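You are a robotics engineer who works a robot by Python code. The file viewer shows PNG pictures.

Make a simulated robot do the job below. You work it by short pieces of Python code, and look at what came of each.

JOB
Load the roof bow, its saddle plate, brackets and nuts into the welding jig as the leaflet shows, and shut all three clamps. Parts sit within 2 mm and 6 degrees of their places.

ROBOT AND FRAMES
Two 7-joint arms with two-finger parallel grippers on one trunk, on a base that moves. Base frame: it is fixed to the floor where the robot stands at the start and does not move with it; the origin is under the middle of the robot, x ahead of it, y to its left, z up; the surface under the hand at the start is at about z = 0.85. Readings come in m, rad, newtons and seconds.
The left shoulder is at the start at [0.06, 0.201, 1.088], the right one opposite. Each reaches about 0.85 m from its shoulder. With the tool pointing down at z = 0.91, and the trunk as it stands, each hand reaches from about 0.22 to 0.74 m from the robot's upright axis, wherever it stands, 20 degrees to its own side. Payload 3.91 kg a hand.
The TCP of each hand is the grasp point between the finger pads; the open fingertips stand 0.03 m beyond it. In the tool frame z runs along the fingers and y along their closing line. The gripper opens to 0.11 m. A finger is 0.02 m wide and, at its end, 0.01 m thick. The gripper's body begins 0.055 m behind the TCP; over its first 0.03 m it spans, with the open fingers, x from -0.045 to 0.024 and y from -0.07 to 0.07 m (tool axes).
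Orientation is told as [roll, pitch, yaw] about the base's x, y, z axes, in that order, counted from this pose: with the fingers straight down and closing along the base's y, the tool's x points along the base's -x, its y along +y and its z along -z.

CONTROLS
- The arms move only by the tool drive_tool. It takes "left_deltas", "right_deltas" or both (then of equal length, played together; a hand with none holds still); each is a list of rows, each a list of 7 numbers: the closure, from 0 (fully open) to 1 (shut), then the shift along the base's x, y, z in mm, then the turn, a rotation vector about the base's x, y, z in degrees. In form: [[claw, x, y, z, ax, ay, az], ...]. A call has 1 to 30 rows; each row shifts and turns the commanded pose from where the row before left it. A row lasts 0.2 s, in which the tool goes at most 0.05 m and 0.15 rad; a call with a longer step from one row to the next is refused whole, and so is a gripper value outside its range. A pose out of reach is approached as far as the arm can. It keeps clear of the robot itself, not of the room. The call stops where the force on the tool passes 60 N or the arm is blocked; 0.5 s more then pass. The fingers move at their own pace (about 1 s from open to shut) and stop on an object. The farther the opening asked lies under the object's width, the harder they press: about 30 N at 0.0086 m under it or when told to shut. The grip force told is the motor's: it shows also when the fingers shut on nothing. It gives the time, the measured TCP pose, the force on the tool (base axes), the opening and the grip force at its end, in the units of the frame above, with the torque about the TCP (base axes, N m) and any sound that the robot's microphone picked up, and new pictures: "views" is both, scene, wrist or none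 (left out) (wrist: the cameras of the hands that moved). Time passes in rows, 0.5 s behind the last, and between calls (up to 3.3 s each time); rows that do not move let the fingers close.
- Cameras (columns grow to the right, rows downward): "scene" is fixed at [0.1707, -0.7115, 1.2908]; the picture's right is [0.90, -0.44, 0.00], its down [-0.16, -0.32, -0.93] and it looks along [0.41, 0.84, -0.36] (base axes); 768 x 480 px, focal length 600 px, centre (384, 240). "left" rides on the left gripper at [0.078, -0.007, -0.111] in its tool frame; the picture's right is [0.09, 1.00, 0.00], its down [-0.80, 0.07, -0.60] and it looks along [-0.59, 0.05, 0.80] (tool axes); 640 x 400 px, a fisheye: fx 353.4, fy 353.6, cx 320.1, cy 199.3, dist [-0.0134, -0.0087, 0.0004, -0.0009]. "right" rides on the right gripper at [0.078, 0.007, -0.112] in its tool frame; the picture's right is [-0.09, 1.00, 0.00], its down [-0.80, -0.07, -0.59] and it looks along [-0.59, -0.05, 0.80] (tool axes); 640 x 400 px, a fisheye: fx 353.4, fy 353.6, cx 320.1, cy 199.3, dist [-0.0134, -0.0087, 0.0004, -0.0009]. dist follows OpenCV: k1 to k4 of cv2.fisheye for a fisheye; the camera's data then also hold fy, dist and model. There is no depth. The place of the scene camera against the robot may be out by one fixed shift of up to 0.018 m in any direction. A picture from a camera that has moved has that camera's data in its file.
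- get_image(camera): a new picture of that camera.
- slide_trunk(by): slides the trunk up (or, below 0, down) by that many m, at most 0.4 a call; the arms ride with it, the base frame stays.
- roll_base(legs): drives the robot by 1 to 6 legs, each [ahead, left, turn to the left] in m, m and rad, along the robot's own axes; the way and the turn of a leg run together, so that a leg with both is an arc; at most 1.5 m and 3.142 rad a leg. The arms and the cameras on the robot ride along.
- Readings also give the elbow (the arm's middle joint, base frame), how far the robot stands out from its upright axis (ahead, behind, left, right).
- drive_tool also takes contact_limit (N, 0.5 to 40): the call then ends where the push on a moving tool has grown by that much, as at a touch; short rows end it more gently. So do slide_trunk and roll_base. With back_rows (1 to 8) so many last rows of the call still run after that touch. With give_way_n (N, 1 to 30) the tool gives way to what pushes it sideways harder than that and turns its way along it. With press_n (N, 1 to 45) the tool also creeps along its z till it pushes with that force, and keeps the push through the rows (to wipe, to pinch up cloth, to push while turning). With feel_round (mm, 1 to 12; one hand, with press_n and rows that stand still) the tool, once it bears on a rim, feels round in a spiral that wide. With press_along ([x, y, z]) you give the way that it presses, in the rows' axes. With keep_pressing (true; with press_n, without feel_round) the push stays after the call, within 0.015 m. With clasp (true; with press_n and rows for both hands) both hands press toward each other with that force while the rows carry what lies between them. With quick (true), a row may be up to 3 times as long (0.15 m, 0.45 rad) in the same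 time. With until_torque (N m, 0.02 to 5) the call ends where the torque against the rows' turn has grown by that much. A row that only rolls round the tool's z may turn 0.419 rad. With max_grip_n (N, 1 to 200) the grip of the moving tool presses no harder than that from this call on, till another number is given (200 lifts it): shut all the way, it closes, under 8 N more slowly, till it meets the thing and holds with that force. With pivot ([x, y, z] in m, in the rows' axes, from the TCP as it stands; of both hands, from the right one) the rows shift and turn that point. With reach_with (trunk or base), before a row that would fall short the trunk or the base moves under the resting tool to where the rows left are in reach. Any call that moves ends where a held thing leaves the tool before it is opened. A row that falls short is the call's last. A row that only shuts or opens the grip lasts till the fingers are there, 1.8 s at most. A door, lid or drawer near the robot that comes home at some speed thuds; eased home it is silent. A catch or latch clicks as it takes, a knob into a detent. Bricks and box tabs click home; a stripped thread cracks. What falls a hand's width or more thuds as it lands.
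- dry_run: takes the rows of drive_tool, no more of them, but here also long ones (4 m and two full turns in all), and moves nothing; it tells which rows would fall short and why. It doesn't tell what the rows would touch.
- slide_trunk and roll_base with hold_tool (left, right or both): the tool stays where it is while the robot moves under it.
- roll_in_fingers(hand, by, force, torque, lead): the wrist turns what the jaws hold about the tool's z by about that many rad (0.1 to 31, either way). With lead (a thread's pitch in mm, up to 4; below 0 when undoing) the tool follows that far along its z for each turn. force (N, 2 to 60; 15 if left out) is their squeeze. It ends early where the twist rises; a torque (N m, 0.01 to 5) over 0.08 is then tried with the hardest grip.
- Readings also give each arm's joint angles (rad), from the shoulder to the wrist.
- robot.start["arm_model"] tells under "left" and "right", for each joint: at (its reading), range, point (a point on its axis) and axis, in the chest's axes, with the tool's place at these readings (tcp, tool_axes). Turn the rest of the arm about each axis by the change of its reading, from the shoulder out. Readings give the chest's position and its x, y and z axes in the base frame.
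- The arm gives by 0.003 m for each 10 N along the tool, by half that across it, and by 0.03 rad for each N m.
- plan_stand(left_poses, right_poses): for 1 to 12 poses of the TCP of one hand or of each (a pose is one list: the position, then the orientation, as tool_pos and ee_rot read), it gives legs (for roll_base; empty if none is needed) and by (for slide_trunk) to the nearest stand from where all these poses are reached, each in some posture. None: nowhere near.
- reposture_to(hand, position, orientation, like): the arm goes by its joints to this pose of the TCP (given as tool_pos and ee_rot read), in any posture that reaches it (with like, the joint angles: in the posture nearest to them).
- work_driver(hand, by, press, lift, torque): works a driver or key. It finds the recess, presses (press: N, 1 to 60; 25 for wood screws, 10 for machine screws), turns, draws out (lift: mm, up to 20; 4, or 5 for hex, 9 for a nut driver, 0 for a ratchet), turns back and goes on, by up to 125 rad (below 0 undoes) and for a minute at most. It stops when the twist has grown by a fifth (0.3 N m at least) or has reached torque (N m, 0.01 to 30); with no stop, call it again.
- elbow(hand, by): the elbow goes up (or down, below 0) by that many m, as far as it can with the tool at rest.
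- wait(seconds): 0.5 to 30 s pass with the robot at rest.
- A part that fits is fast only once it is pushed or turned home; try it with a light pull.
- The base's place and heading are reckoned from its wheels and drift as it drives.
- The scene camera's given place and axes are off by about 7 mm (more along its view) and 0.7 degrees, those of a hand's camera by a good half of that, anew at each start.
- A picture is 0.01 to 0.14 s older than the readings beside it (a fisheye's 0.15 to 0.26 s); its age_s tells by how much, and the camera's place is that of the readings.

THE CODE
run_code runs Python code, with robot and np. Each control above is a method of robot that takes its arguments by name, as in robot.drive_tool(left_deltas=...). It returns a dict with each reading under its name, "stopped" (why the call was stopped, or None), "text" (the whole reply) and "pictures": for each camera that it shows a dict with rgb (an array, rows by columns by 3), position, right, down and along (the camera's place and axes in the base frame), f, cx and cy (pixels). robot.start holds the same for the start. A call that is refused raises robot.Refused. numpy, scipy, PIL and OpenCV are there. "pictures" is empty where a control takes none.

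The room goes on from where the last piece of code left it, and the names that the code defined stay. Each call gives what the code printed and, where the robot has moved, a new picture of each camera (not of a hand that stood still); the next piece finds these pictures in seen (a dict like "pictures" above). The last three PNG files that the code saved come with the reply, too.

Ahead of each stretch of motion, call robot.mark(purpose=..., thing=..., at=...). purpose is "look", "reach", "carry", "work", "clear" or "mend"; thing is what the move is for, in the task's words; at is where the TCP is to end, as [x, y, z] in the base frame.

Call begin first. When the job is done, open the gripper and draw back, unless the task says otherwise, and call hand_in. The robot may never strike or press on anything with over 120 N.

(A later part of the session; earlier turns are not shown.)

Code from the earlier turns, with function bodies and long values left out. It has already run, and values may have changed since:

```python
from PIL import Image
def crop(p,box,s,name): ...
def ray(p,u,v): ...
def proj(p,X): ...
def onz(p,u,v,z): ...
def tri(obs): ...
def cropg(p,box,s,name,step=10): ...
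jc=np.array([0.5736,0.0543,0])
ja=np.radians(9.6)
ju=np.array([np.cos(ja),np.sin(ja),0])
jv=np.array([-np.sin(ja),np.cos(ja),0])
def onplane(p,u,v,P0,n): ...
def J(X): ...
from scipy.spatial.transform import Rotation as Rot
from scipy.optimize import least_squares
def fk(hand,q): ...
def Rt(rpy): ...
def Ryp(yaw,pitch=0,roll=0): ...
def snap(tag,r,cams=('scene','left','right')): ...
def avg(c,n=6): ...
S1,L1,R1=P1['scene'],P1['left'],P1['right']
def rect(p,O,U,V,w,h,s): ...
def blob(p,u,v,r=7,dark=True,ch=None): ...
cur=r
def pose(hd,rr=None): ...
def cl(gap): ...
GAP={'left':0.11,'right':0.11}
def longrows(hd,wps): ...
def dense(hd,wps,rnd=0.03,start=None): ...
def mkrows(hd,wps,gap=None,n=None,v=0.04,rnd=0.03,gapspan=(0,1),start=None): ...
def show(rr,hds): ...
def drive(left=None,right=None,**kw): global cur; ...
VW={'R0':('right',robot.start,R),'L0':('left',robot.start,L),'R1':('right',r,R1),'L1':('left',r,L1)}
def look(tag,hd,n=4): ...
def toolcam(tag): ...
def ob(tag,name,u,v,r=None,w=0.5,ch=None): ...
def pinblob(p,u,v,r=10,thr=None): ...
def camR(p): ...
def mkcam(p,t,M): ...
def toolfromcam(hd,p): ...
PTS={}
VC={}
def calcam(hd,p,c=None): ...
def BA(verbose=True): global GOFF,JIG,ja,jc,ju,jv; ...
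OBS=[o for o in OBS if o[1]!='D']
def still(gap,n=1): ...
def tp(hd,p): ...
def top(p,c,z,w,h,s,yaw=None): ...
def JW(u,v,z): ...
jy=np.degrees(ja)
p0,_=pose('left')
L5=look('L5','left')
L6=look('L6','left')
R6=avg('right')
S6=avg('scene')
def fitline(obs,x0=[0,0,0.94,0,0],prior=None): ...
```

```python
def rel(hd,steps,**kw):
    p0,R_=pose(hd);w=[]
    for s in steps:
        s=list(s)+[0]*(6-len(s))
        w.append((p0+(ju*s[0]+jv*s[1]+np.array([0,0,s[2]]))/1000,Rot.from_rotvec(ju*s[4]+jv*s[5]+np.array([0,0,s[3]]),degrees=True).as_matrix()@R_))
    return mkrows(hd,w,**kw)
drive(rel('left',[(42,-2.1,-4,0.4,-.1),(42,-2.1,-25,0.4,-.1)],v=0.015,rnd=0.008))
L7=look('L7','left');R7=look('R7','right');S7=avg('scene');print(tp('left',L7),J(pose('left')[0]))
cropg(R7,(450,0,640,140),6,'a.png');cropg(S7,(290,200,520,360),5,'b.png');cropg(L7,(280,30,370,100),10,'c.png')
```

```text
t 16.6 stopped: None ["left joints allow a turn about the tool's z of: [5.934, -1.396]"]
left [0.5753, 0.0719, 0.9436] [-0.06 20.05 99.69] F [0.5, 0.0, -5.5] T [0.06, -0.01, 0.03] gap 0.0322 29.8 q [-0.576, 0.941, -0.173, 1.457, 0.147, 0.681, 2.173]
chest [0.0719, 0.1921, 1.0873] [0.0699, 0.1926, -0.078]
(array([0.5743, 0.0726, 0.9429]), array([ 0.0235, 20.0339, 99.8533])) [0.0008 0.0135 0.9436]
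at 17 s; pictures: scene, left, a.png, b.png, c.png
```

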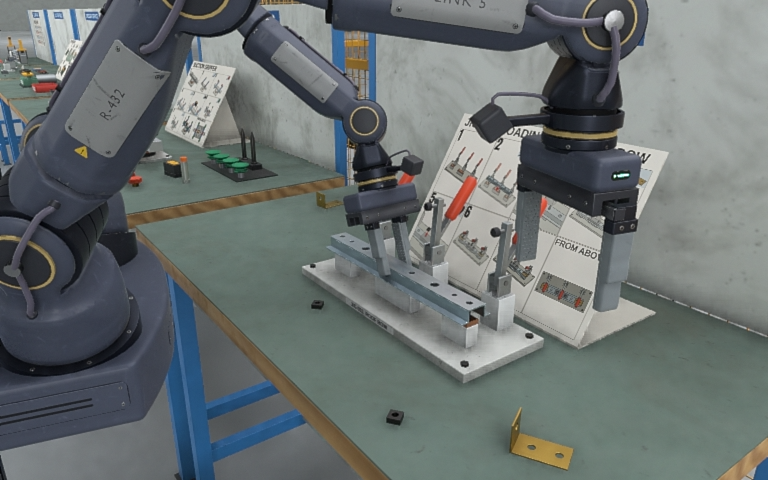

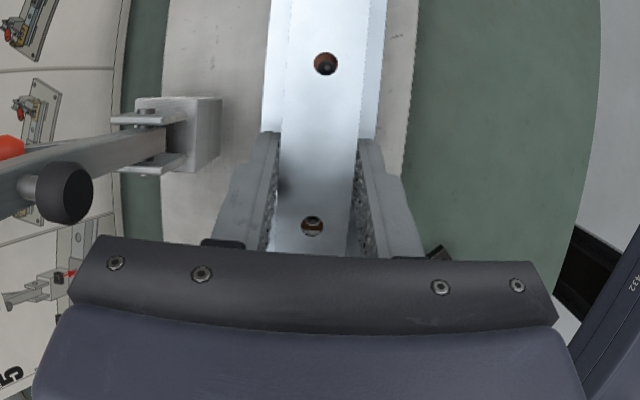

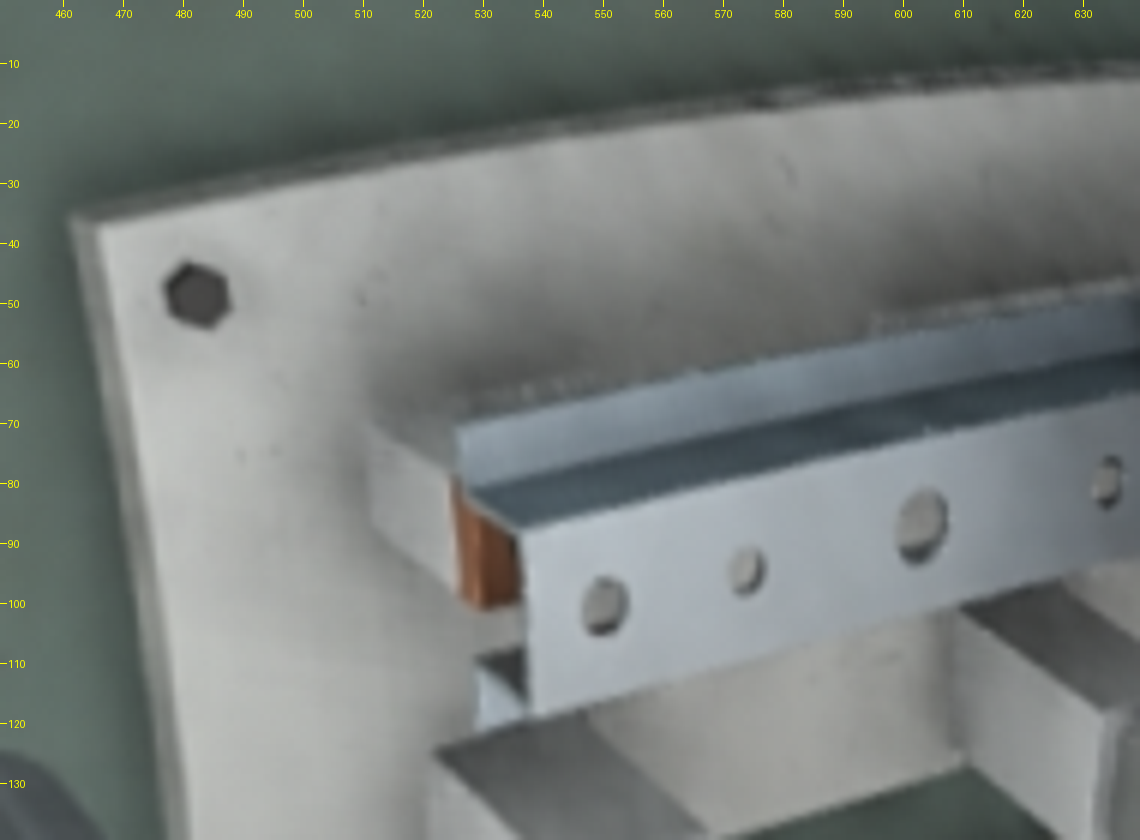

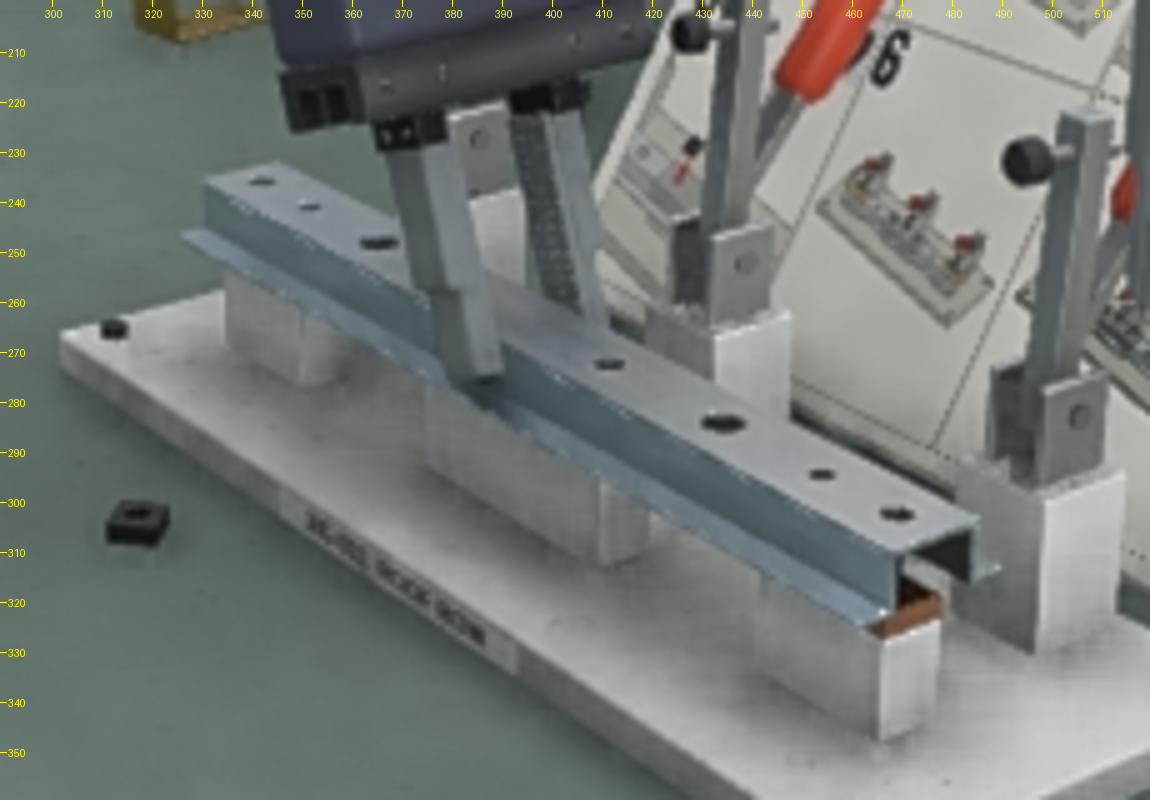

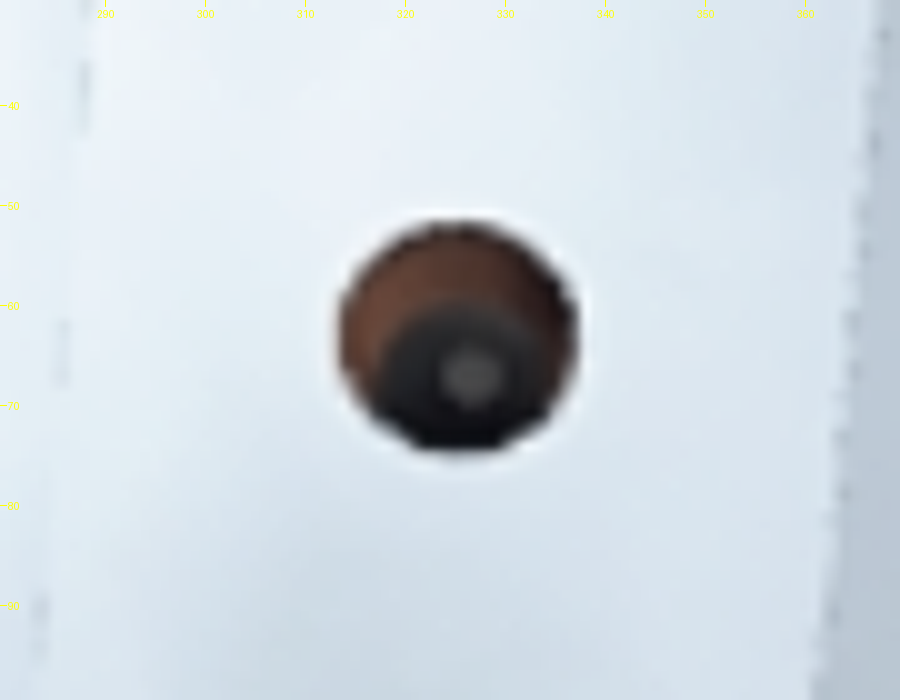

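```python
c7=calcam('left',L7)
x=fitline([(c7,-.035,325.35,63.4),(c7,.035,311.6,225.6),(VC['R6'],-.16,550.3,100.5),(VC['R6'],-.13,574,94.6),(VC['R6'],-.088,603.1,87.1),(VC['R6'],-.035,634.2,79.8),(VC['S'],-.16,468.9,302.2),(VC['S'],-.13,453.8,294.4),(VC['S'],-.088,434.2,284.2),(VC['S'],-.035,411.3,272.3),(VC['S'],.088,365.3,248.1),(VC['S'],.13,351.3,240.8),(VC['S'],.16,342,235.8)])
print('tip',J(onz(c7,326.7,67,0.921)),'hole',J(onz(c7,325.35,63.4,x[2])))
```

```text
u,v,z mm [  0.1521  -0.6891 926.8536] yaw,slope deg [ 0.5676 -0.0647] res [-0.8 -0.3  0.  -0.1 -0.1 -0.2 -0.3 -0.5 -0.3 -0.4 -0.3 -0.8 -0.2 -0.5
 -0.1 -0.5 -0.2 -0.5 -0.2 -0.5 -0.4 -0.2 -0.3 -0.1 -0.4  0. ]
tip [-0.0008 -0.0347  0.921 ] hole [ 0.0002 -0.0356  0.9269]
at 17 s; pictures: none, as the robot has not moved
```

```python
def row(hd,du,dv,dz,yaw=0,gap=None):
    d=ju*du+jv*dv;return [cl(GAP[hd] if gap is None else gap),float(d[0]),float(d[1]),dz,0,0,yaw]
drive([row('left',-.6,.8,-2,-.55)]+[row('left',0,0,-3)]*7+[row('left',0,0,-1)],contact_limit=10)
print(J(pose('left')[0]));R8=avg('right');S8=avg('scene')
cropg(R8,(450,0,640,140),6,'a.png');cropg(S8,(290,200,520,360),5,'b.png')
```

```text
t 18.7 stopped: None ["left joints allow a turn about the tool's z of: [5.934, -1.396]"]
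left [0.5737, 0.0728, 0.9222] [ 0.23 20.17 99.52] F [0.4, 0.3, 4.1] T [0.37, -0.03, 0.07] gap 0.0322 29.7 q [-0.553, 0.977, -0.161, 1.466, 0.155, 0.637, 2.145]
chest [0.0714, 0.1923, 1.0875] [0.0699, 0.1926, -0.078]
[-0.0006  0.0147  0.9222]
at 19 s; pictures: scene, left, a.png, b.png
```

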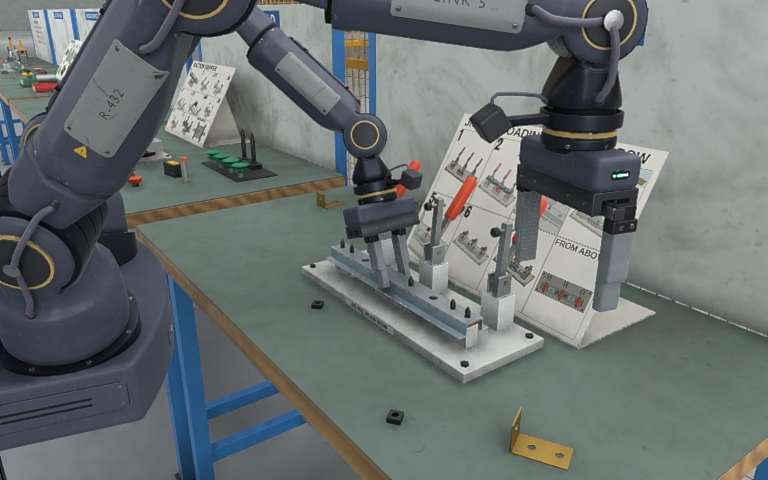

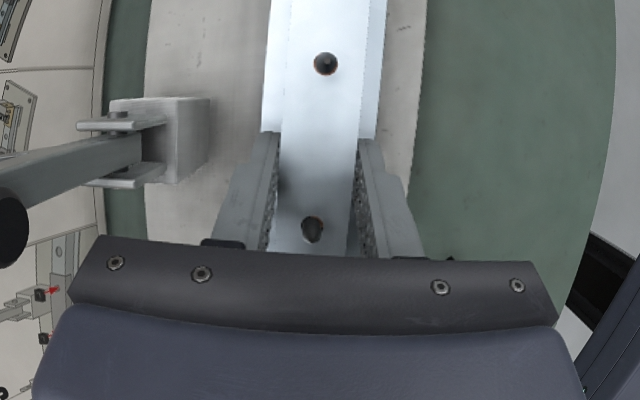

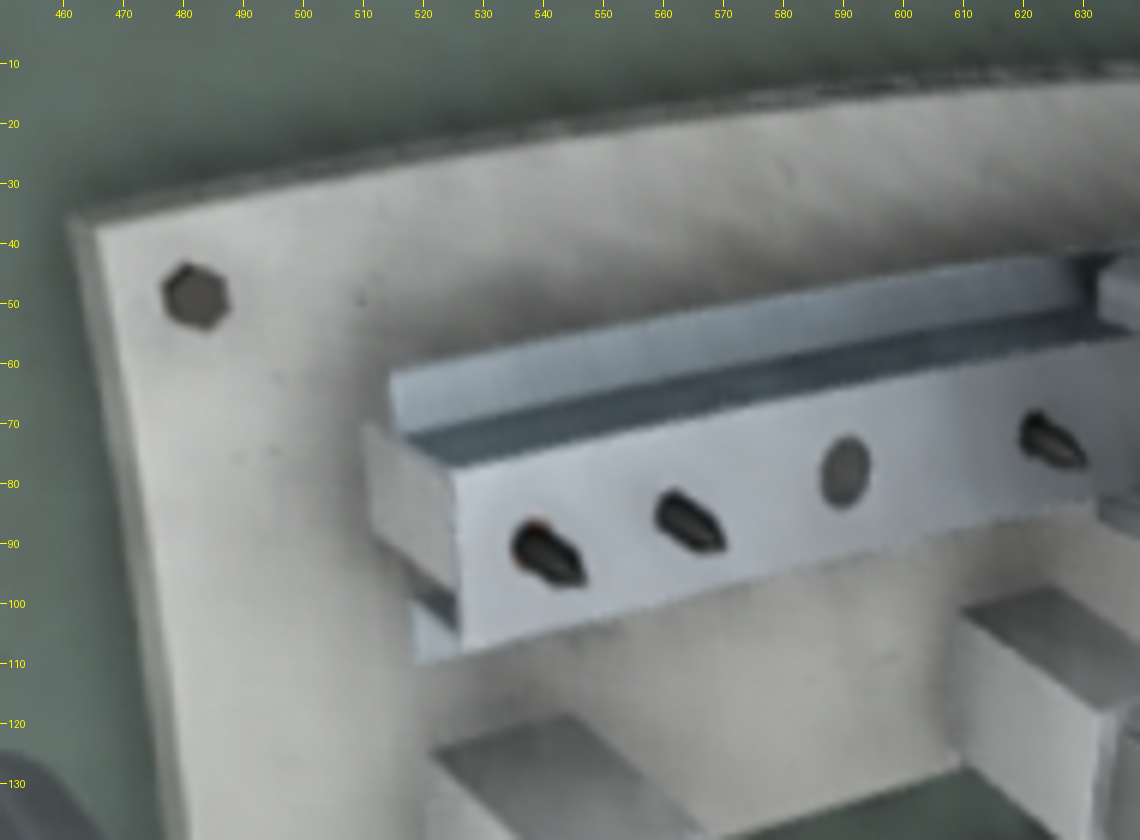

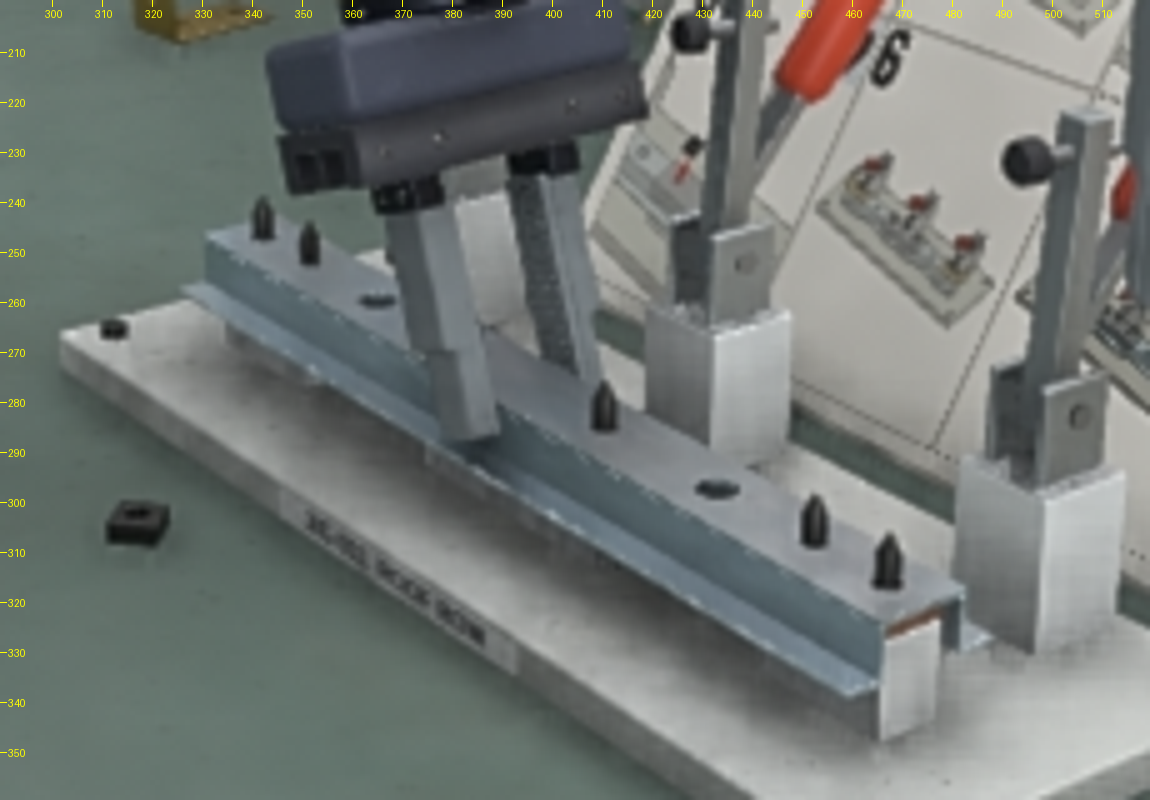

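```python
sc=(PTS['s1']+PTS['s2'])/2;print(PTS['s1'],PTS['s2'])
for t in('L1','L2','L5'):
    o={x[1]:x[2:4] for x in OBS if x[0]==t};a,b=onz(VC[t],*o['s1'],sc[2]),onz(VC[t],*o['s2'],sc[2]);print(t,(a+b)/2,np.linalg.norm(a-b),np.degrees(np.arctan2(*(b-a)[1::-1])))
syaw=100.2;sd=np.array([np.cos(np.radians(syaw)),np.sin(np.radians(syaw)),0])
hov=sc+sd*0.027;hov[2]=0.915
robot.mark(purpose='clear',thing='roof bow',at=list(JW(-0.005,0.032,0.968)))
drive(still(0.052),views='none')
w=[(JW(0,0.031,0.966),Ryp(jy+90,20)),(JW(-0.045,0.045,0.985),Ryp(jy+90,20)),(JW(-0.04,0.25,1.0),Ryp(jy+90,16)),(hov+[-.03,-0.01,.05],Ryp(syaw,12)),(hov,Ryp(syaw,12))]
print(robot.dry_run(left_deltas=longrows('left',w+[(hov-[0,0,.033],Ryp(syaw,12))]))['text'])
```

```text
[0.7843 0.4554 0.8617] [0.7694 0.5241 0.8642]
L1 [0.7758 0.4902 0.863 ] 0.06974514616610601 100.11953996551983
L2 [0.7766 0.49   0.863 ] 0.06954016551022084 100.36893627018391
L5 [0.7776 0.4898 0.863 ] 0.07022184260763503 100.38819021215521
t 19.9 stopped: None ["left joints allow a turn about the tool's z of: [5.934, -1.396]"]
left [0.574, 0.0713, 0.9232] [ 0.17 20.34 99.47] F [0.6, 0.5, 0.3] T [-0.05, 0.01, -0.02] gap 0.0519 0.1 q [-0.552, 0.979, -0.159, 1.463, 0.157, 0.642, 2.143]
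chest [0.0716, 0.1922, 1.0874] [0.0699, 0.1926, -0.078]
every row is in reach
at 20 s; pictures: scene, left
```

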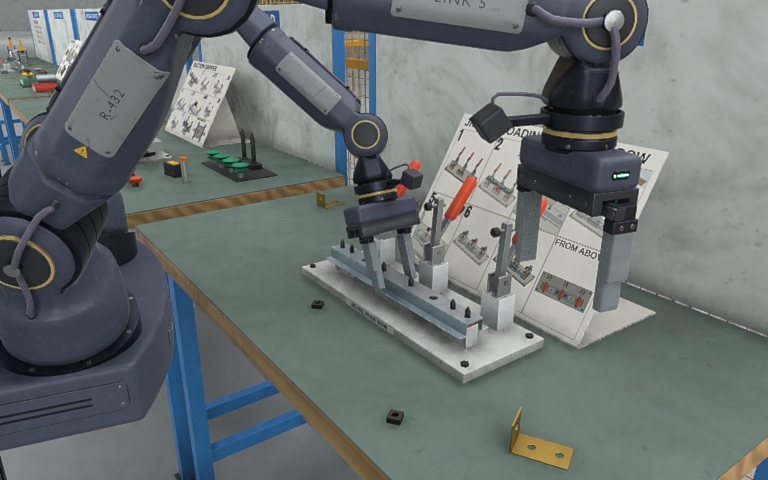

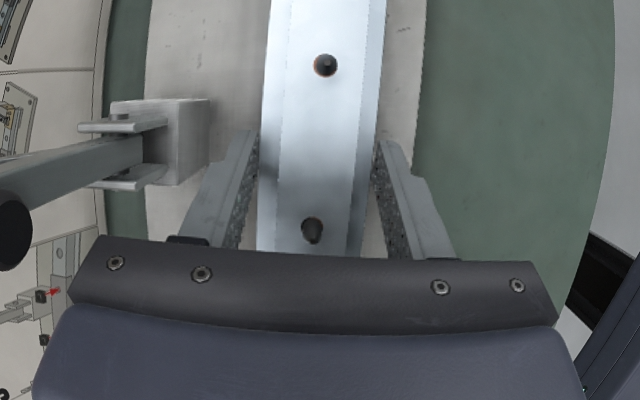

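```python
robot.mark(purpose='reach',thing='saddle plate',at=list(hov))
rows=mkrows('left',w,gap=0.056,v=0.038,rnd=0.025,gapspan=(.4,.5));print(len(rows))
drive(rows)
L8=look('L8','left');print(tp('left',L8),hov)
Image.fromarray(top(calcam('left',L8),sc,sc[2],.13,.07,9000,np.radians(syaw-90))).save('a.png')
```

```text
21
t 25.3 stopped: None ["left joints allow a turn about the tool's z of: [4.538, -1.571]"]
left [0.7726, 0.515, 0.9141] [  0.    11.92 100.1 ] F [1.0, -0.1, 0.5] T [0.04, 0.02, 0.0] gap 0.056 0.0 q [0.265, 1.251, -0.274, 0.351, 0.14, 1.449, 1.466]
chest [0.0711, 0.1933, 1.0893] [0.0699, 0.1926, -0.078]
(array([0.7718, 0.5154, 0.9132]), array([  0.0255,  11.9359, 100.1742])) [0.7721 0.5163 0.915 ]
at 25 s; pictures: scene, left, a.png
```

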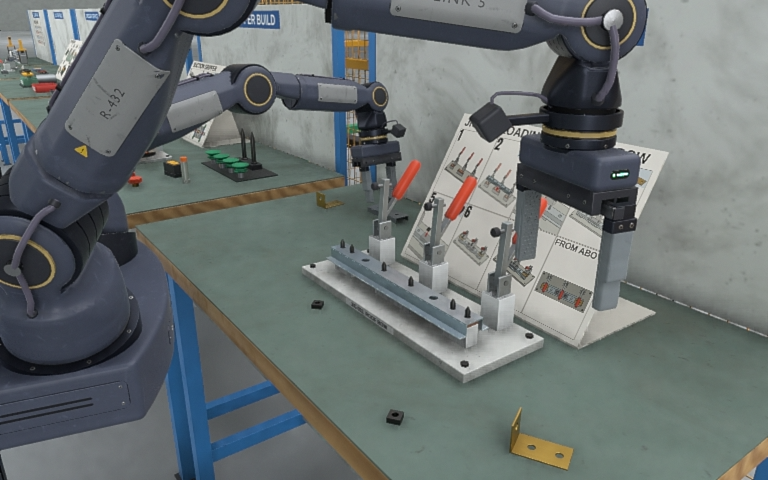

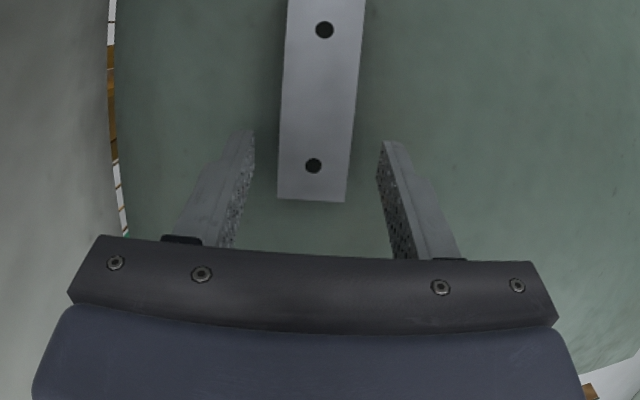

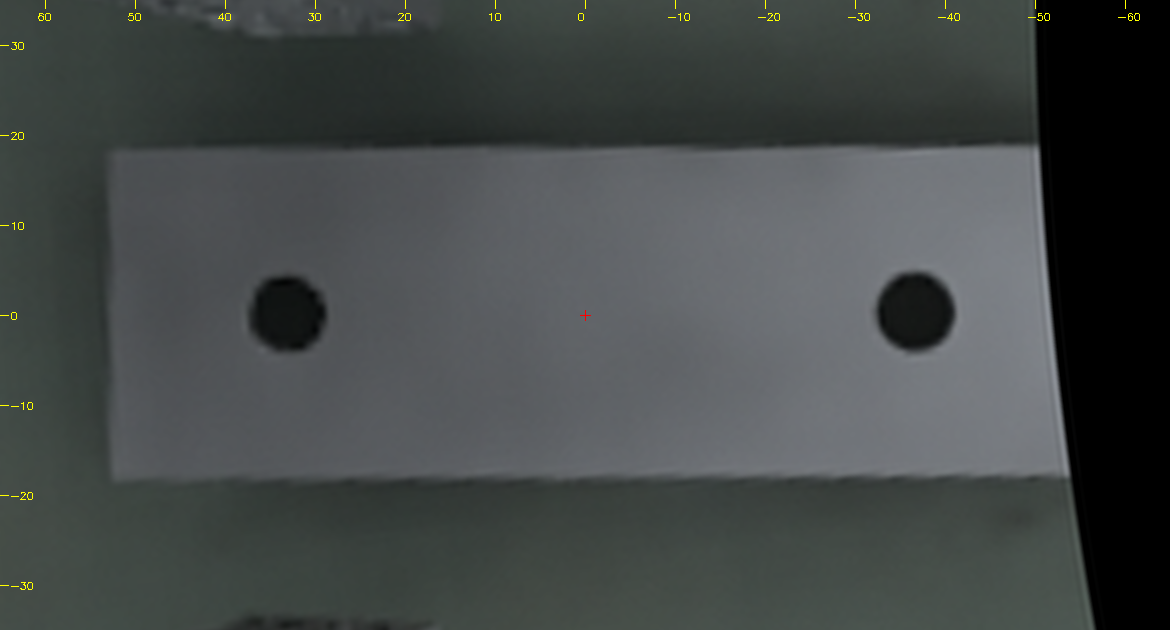

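```python
robot.mark(purpose='reach',thing='saddle plate',at=[0.773,0.513,0.8834])
drive(rel('left',[(0.5,-2,-30.3)],v=0.015),views='none')
drive(still(0.0),views='none')
L9=look('L9','left');print(tp('left',L9))
```

```text
t 26.5 stopped: None ["left joints allow a turn about the tool's z of: [4.538, -1.571]"]
left [0.7719, 0.5153, 0.8809] [  0.    11.92 100.1 ] F [0.3, 0.9, 1.0] T [0.03, -0.07, 0.01] gap 0.056 0.6 q [0.281, 1.297, -0.271, 0.356, 0.141, 1.398, 1.456]
chest [0.0711, 0.1933, 1.0894] [0.0699, 0.1926, -0.078]
t 27.6 stopped: None ["left joints allow a turn about the tool's z of: [4.538, -1.571]"]
left [0.7728, 0.5156, 0.8818] [  0.   11.8 100.1] F [1.1, -0.2, 1.8] T [0.03, 0.02, -0.02] gap 0.0367 30.1 q [0.279, 1.295, -0.272, 0.36, 0.141, 1.395, 1.457]
chest [0.0711, 0.1933, 1.0893] [0.0699, 0.1926, -0.078]
(array([0.7723, 0.516 , 0.8807]), array([  0.0204,  11.6724, 100.3166]))
at 28 s; pictures: scene, left
```

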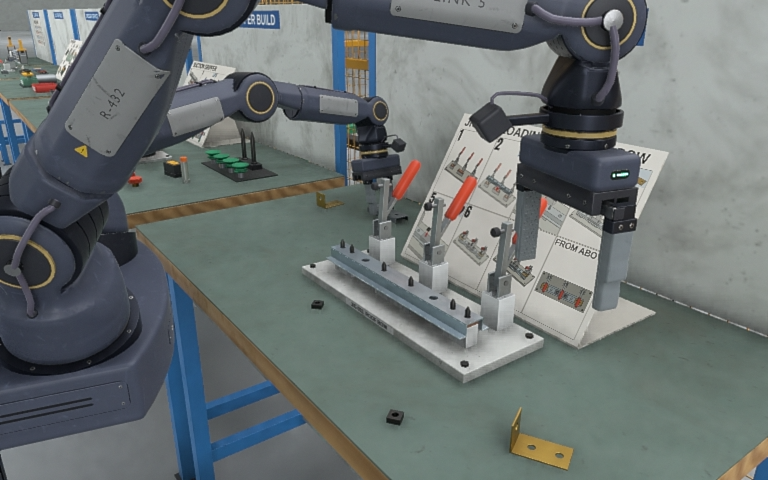

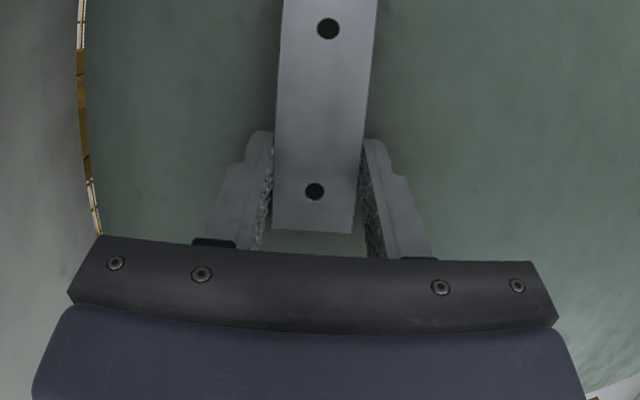

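```python
c9=calcam('left',L9);sa=blob(L9,328,28,17);sb=blob(L9,314,191,15);print(sa,sb)
a,b=onz(c9,*sa,.862),onz(c9,*sb,.862);print(a,b,np.linalg.norm(a-b))
t_,R_=toolfromcam('left',L9);yw=np.arctan2(*(b-a)[1::-1]);Rz=Rot.from_rotvec([0,0,ja+np.pi/2-yw]).as_matrix()
off=Rz@(t_-(a+b)/2);Rp=Rz@R_;print(off@ju,off@jv,off[2],np.degrees(yw))
robot.mark(purpose='carry',thing='saddle plate',at=list(JW(0,0,0.907)+off))
p0,R_=pose('left')
w=[(p0+[-.003,0,.05],R_),(JW(-0.04,0.27,0.99),Rp),(JW(-0.04,0.012,0.96)+off,Rp),(JW(0,0,0.952)+off,Rp),(JW(0,0,0.934)+off,Rp)]
rows=mkrows('left',w,v=0.032,rnd=0.02);print(len(rows));print(np.array(rows[-5:]))
drive(rows)
L10=look('L10','left');R10=avg('right');S10=avg('scene');print(tp('left',L10),J(pose('left')[0]))
cropg(R10,(520,30,640,130),8,'a.png');cropg(S10,(340,220,460,320),8,'b.png');cropg(L10,(270,0,380,220),5,'c.png')
```

```text
(327.78, 28.32) (314.18, 191.12)
[0.7836 0.4555 0.862 ] [0.7708 0.5239 0.862 ] 0.06955788367734816
1.259735989950352e-05 0.02678990315755314 0.018729189851544144 100.56446922698827
24
[[  1.       5.0896 -30.7635  -1.52     0.       0.       0.    ]
 [  1.       6.7458 -29.0065  -1.8048   0.       0.       0.    ]
 [  1.      27.1591  -7.3012  -5.3566   0.       0.       0.    ]
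 [  1.      12.4367  -1.595  -10.4478   0.       0.       0.    ]
 [  1.       0.4825  -0.0619 -10.0042   0.       0.       0.    ]]
t 33.5 stopped: None ["left joints allow a turn about the tool's z of: [5.934, -1.222]"]
left [0.5731, 0.0832, 0.952] [-0.11 11.92 99.18] F [0.0, 0.0, -0.8] T [0.04, -0.03, -0.04] gap 0.0367 30.3 q [-0.653, 0.955, -0.25, 1.398, 0.066, 0.829, 2.258]
chest [0.0727, 0.1921, 1.0882] [0.0699, 0.1926, -0.078]
(array([0.5717, 0.0833, 0.9511]), array([-0.0932, 11.9154, 99.242 ])) [0.0005 0.025  0.952 ]
at 34 s; pictures: scene, left, a.png, b.png, c.png
```

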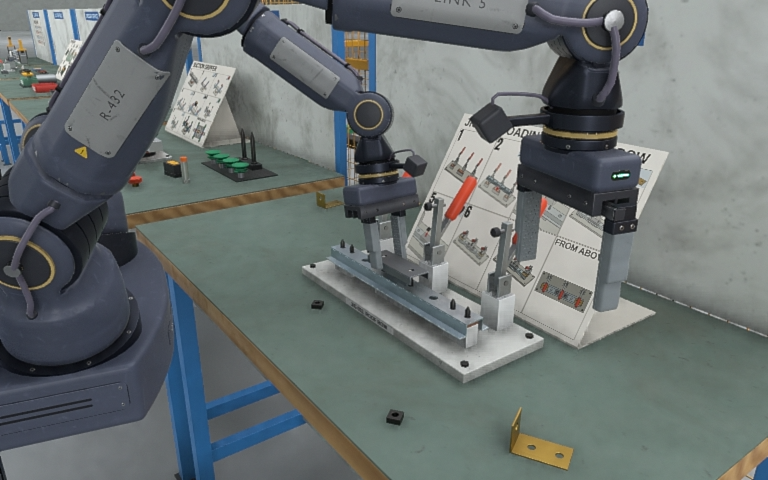

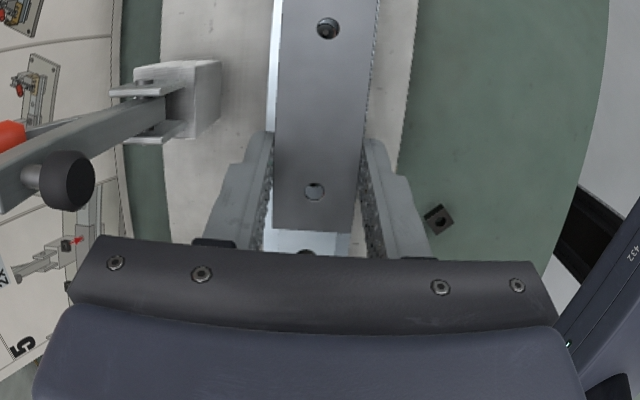

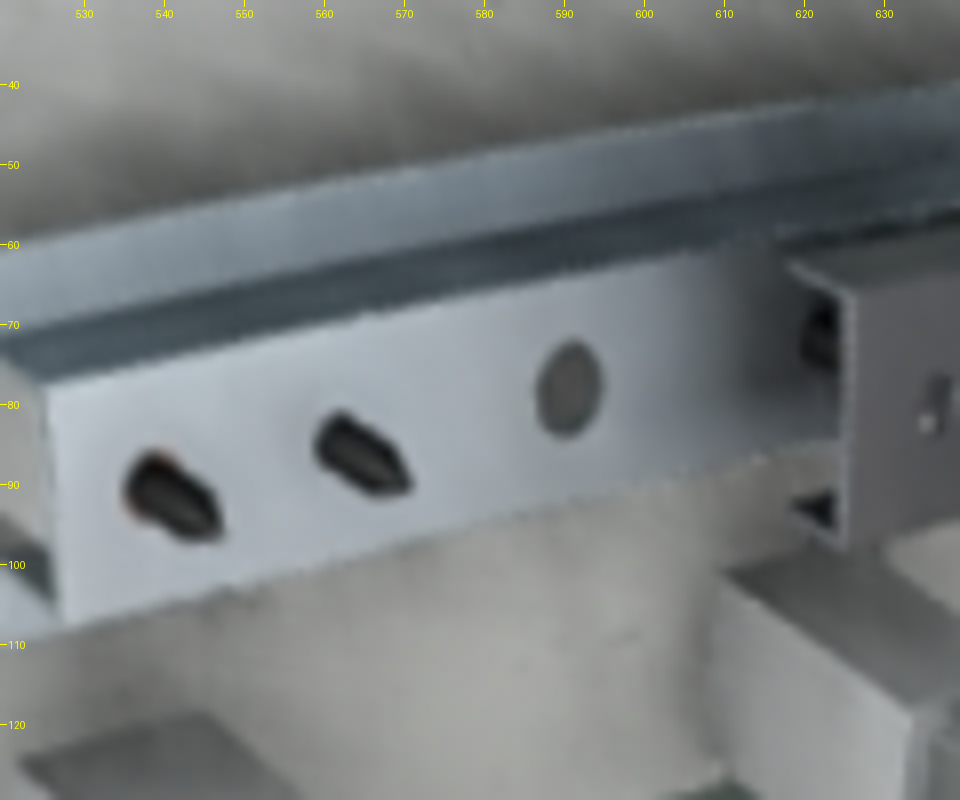

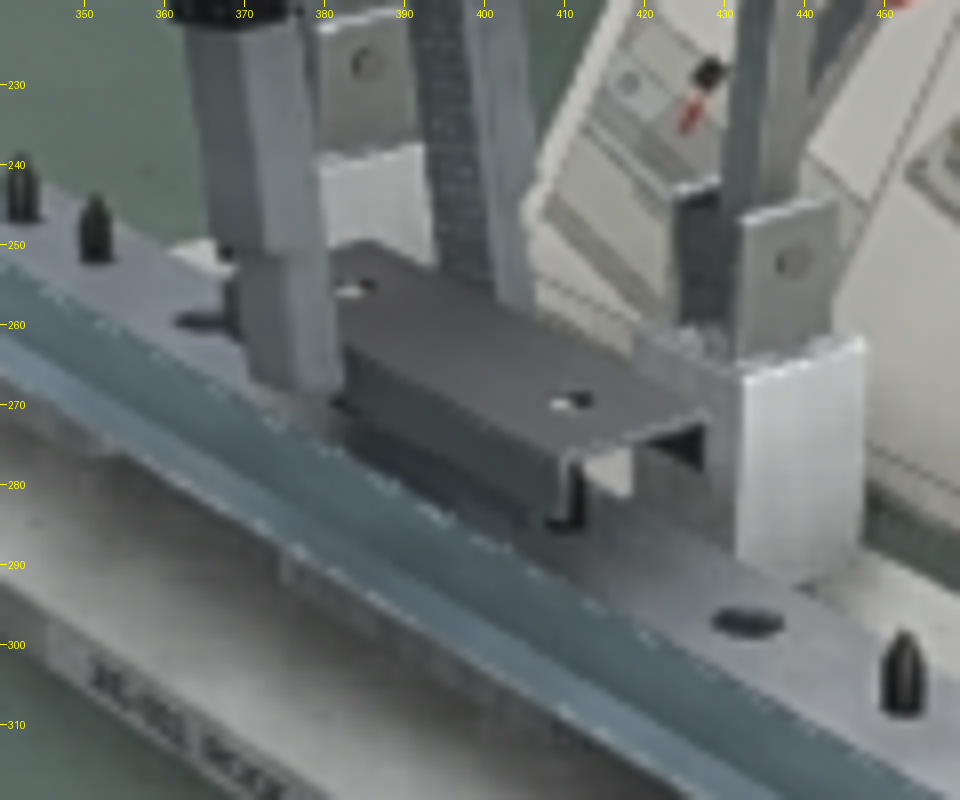

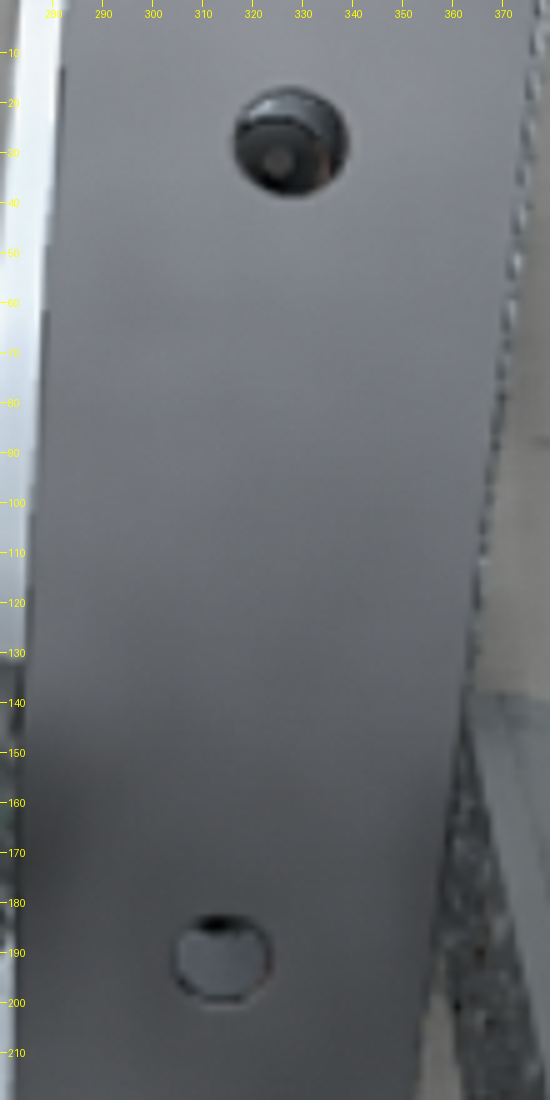

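```python
c=calcam('left',L10);zs=tp('left',L10)[0][2]-0.0192
print('tip',J(onz(c,325.1,31.6,0.921)),'holes',J(onz(c,327.7,27.9,zs)),J(onz(c,314.1,191.2,zs)))
Image.fromarray(top(c,jc,.9045,.16,.07,8000)).save('a.png')
Image.fromarray(top(c,PTS['nL'],.856,.05,.05,14000)).save('b.png')
```

```text
tip [-0.0001 -0.0354  0.921 ] holes [-0.0007 -0.0365  0.9319] [-0.0009  0.0335  0.9319]
at 34 s; pictures: a.png, b.png
```

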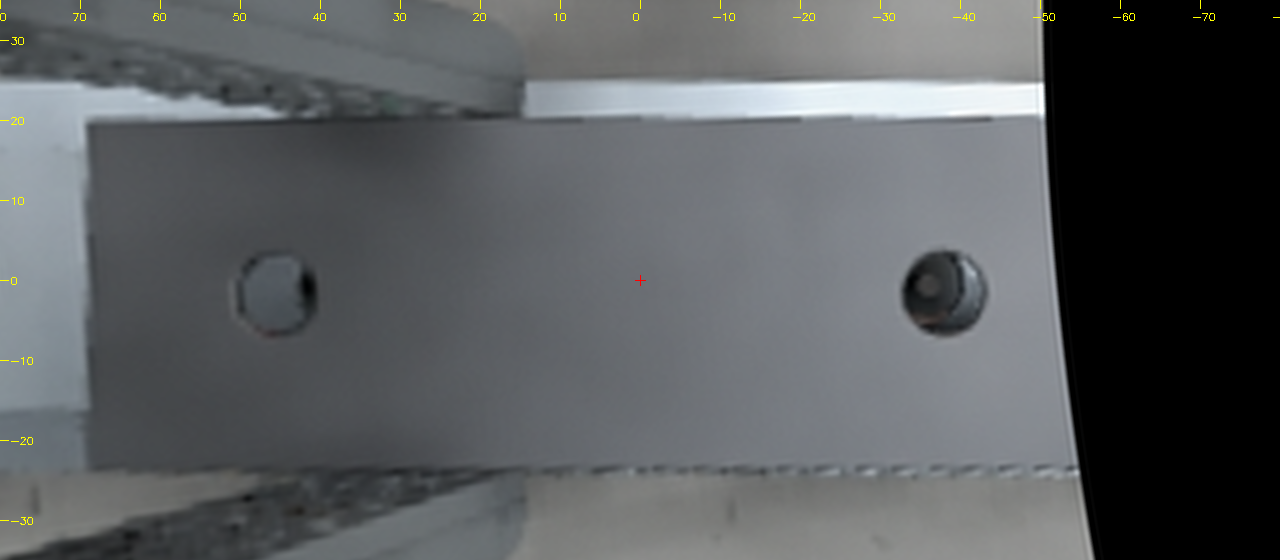

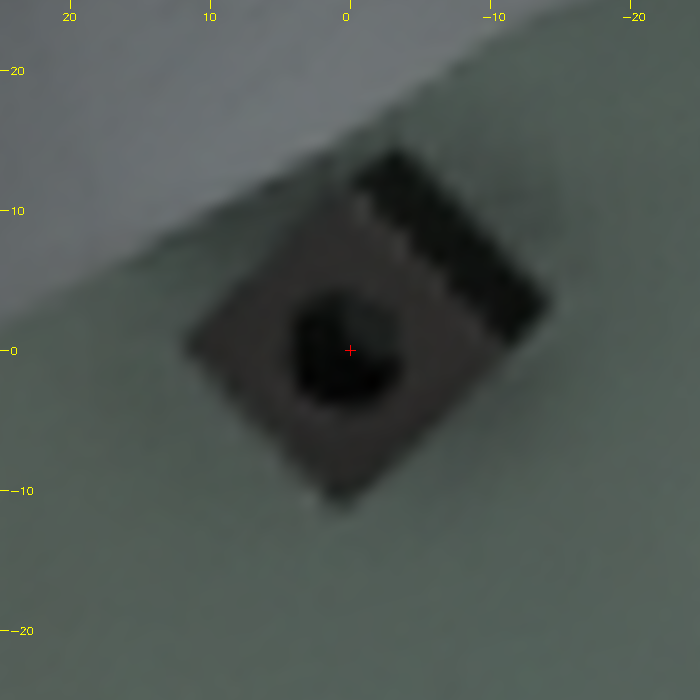

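```python
drive([row('left',.6,1.1,-3)]+[row('left',0,0,-4)]*5+[row('left',0,0,-2.5),row('left',0,0,-1.3)],contact_limit=7)
L11=look('L11','left');print(tp('left',L11),J(pose('left')[0]));R11=avg('right');S11=avg('scene')
cropg(R11,(520,30,640,130),8,'a.png');cropg(S11,(340,220,460,320),8,'b.png');cropg(L11,(270,0,380,220),5,'c.png')
```

```text
t 35.4 stopped: None ["left joints allow a turn about the tool's z of: [5.934, -1.396]"]
left [0.5716, 0.0848, 0.927] [ 0.   12.09 99.12] F [-1.0, -3.8, 3.3] T [0.06, 0.01, -0.01] gap 0.0367 30.2 q [-0.632, 0.991, -0.244, 1.415, 0.075, 0.771, 2.241]
chest [0.0725, 0.1918, 1.0883] [0.0699, 0.1926, -0.078]
(array([0.572 , 0.085 , 0.9275]), array([-0.0768, 11.9695, 99.2346])) [-0.0007  0.0268  0.927 ]
at 35 s; pictures: scene, left, a.png, b.png, c.png
```

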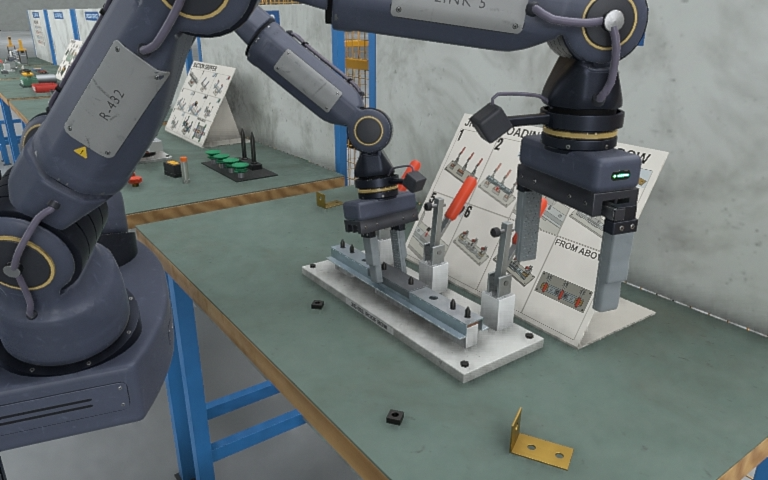

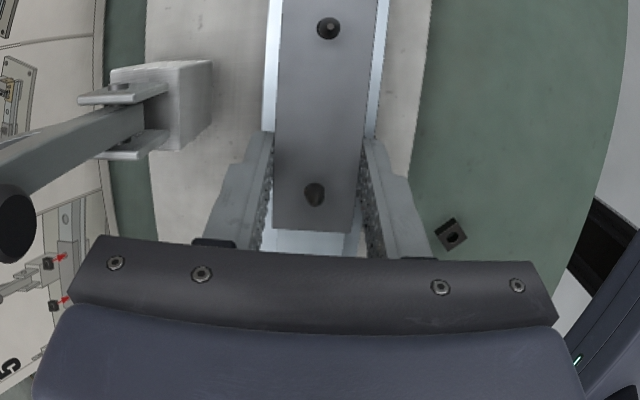

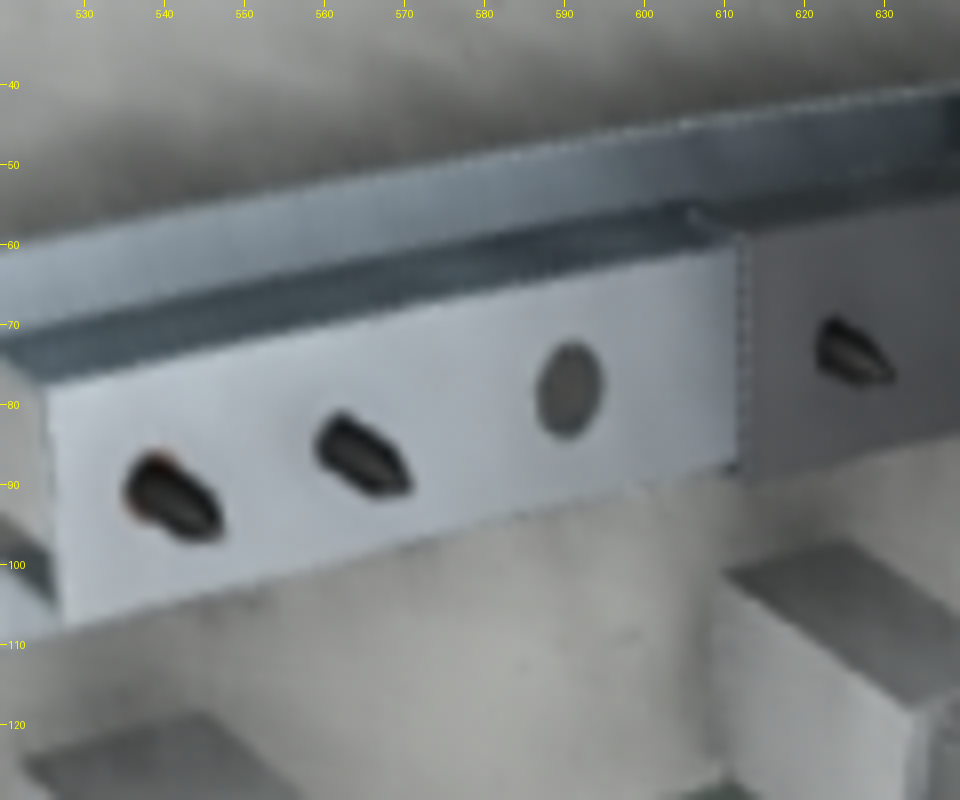

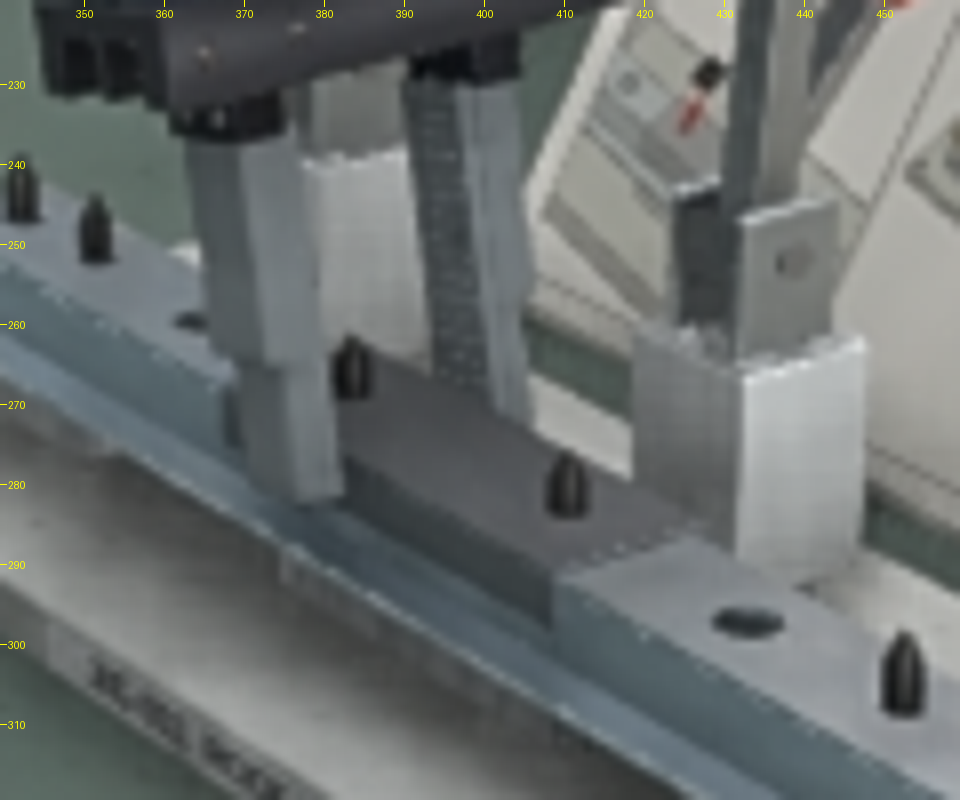

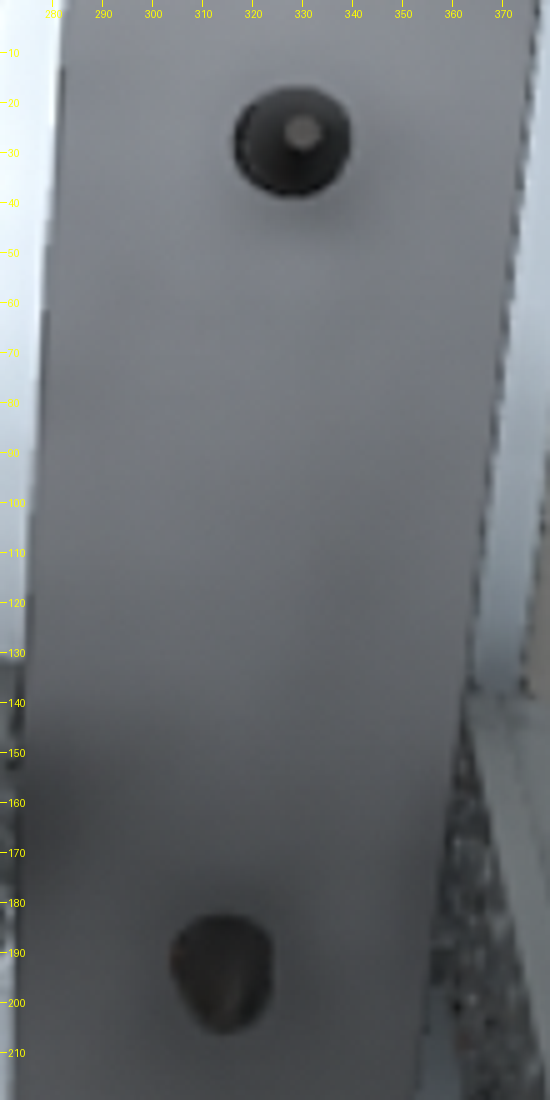

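```python
r1,r2=PTS['r1'],PTS['r2'];rd=(r2-r1);rd[2]=0;rd/=np.linalg.norm(rd);ra=np.arctan2(rd[1],rd[0]);print(r1,r2,np.degrees(ra))
rn=np.array([-rd[1],rd[0],0])
def Bf(X):return np.array([(X-r1)@rd,(X-r1)@rn,X[2]])
for n,(u,v) in dict(c1=(573.3,447.5),c2=(567.3,468.5),i1=(518.8,432.3),i2=(510.7,451)).items():print(n,Bf(onz(VC['S'],u,v,r1[2])))
for n,o in dict(t1=[(VC['S'],511.8,425.5),(VC['R0'],212.5,72.7)],t2=[(VC['S'],520.7,406.5),(VC['R0'],240.3,99)]).items():X_,e=tri(o);print(n,Bf(X_),e)
c=VC['L1']
q=[onz(c,u,v,z) for u,v,z in[(392.7,177,.85),(415.5,173,.85),(397.3,210,.852),(419.2,205.7,.852),(407.5,202,.852),(396.5,191,.882),(421.7,187.3,.882)]];print(np.array(q))
lc=(q[0]+q[1])/2;ld=(q[2]+q[3])/2-lc;ld[2]=0;print(lc,np.linalg.norm(ld),np.degrees(np.arctan2(ld[1],ld[0])));ld/=np.linalg.norm(ld)
Image.fromarray(top(VC['R2'],r1,r1[2],.1,.06,9000,ra-np.pi/2)).save('a.png')
cropg(R1,(250,200,440,262),7,'b.png')
```

```text
[ 0.557  -0.2986  0.8505] [ 0.5752 -0.3226  0.8506] -52.64932039627743
c1 [0.042  0.0186 0.8505]
c2 [ 0.0421 -0.0175  0.8505]
i1 [-0.018   0.0173  0.8505]
i2 [-0.018  -0.0174  0.8505]
t1 [-0.0195 -0.018   0.884 ] [0.2, 0.2]
t2 [-0.0189  0.0186  0.8844] [0.1, 0.1]
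[[0.6642 0.606  0.85  ]
 [0.6563 0.6401 0.85  ]
 [0.7246 0.6211 0.852 ]
 [0.7158 0.6559 0.852 ]
 [0.7087 0.6354 0.852 ]
 [0.667  0.6064 0.882 ]
 [0.66   0.6426 0.882 ]]
[0.6602 0.623  0.85  ] 0.0619860901541114 14.509249759935125
at 35 s; pictures: a.png, b.png
```

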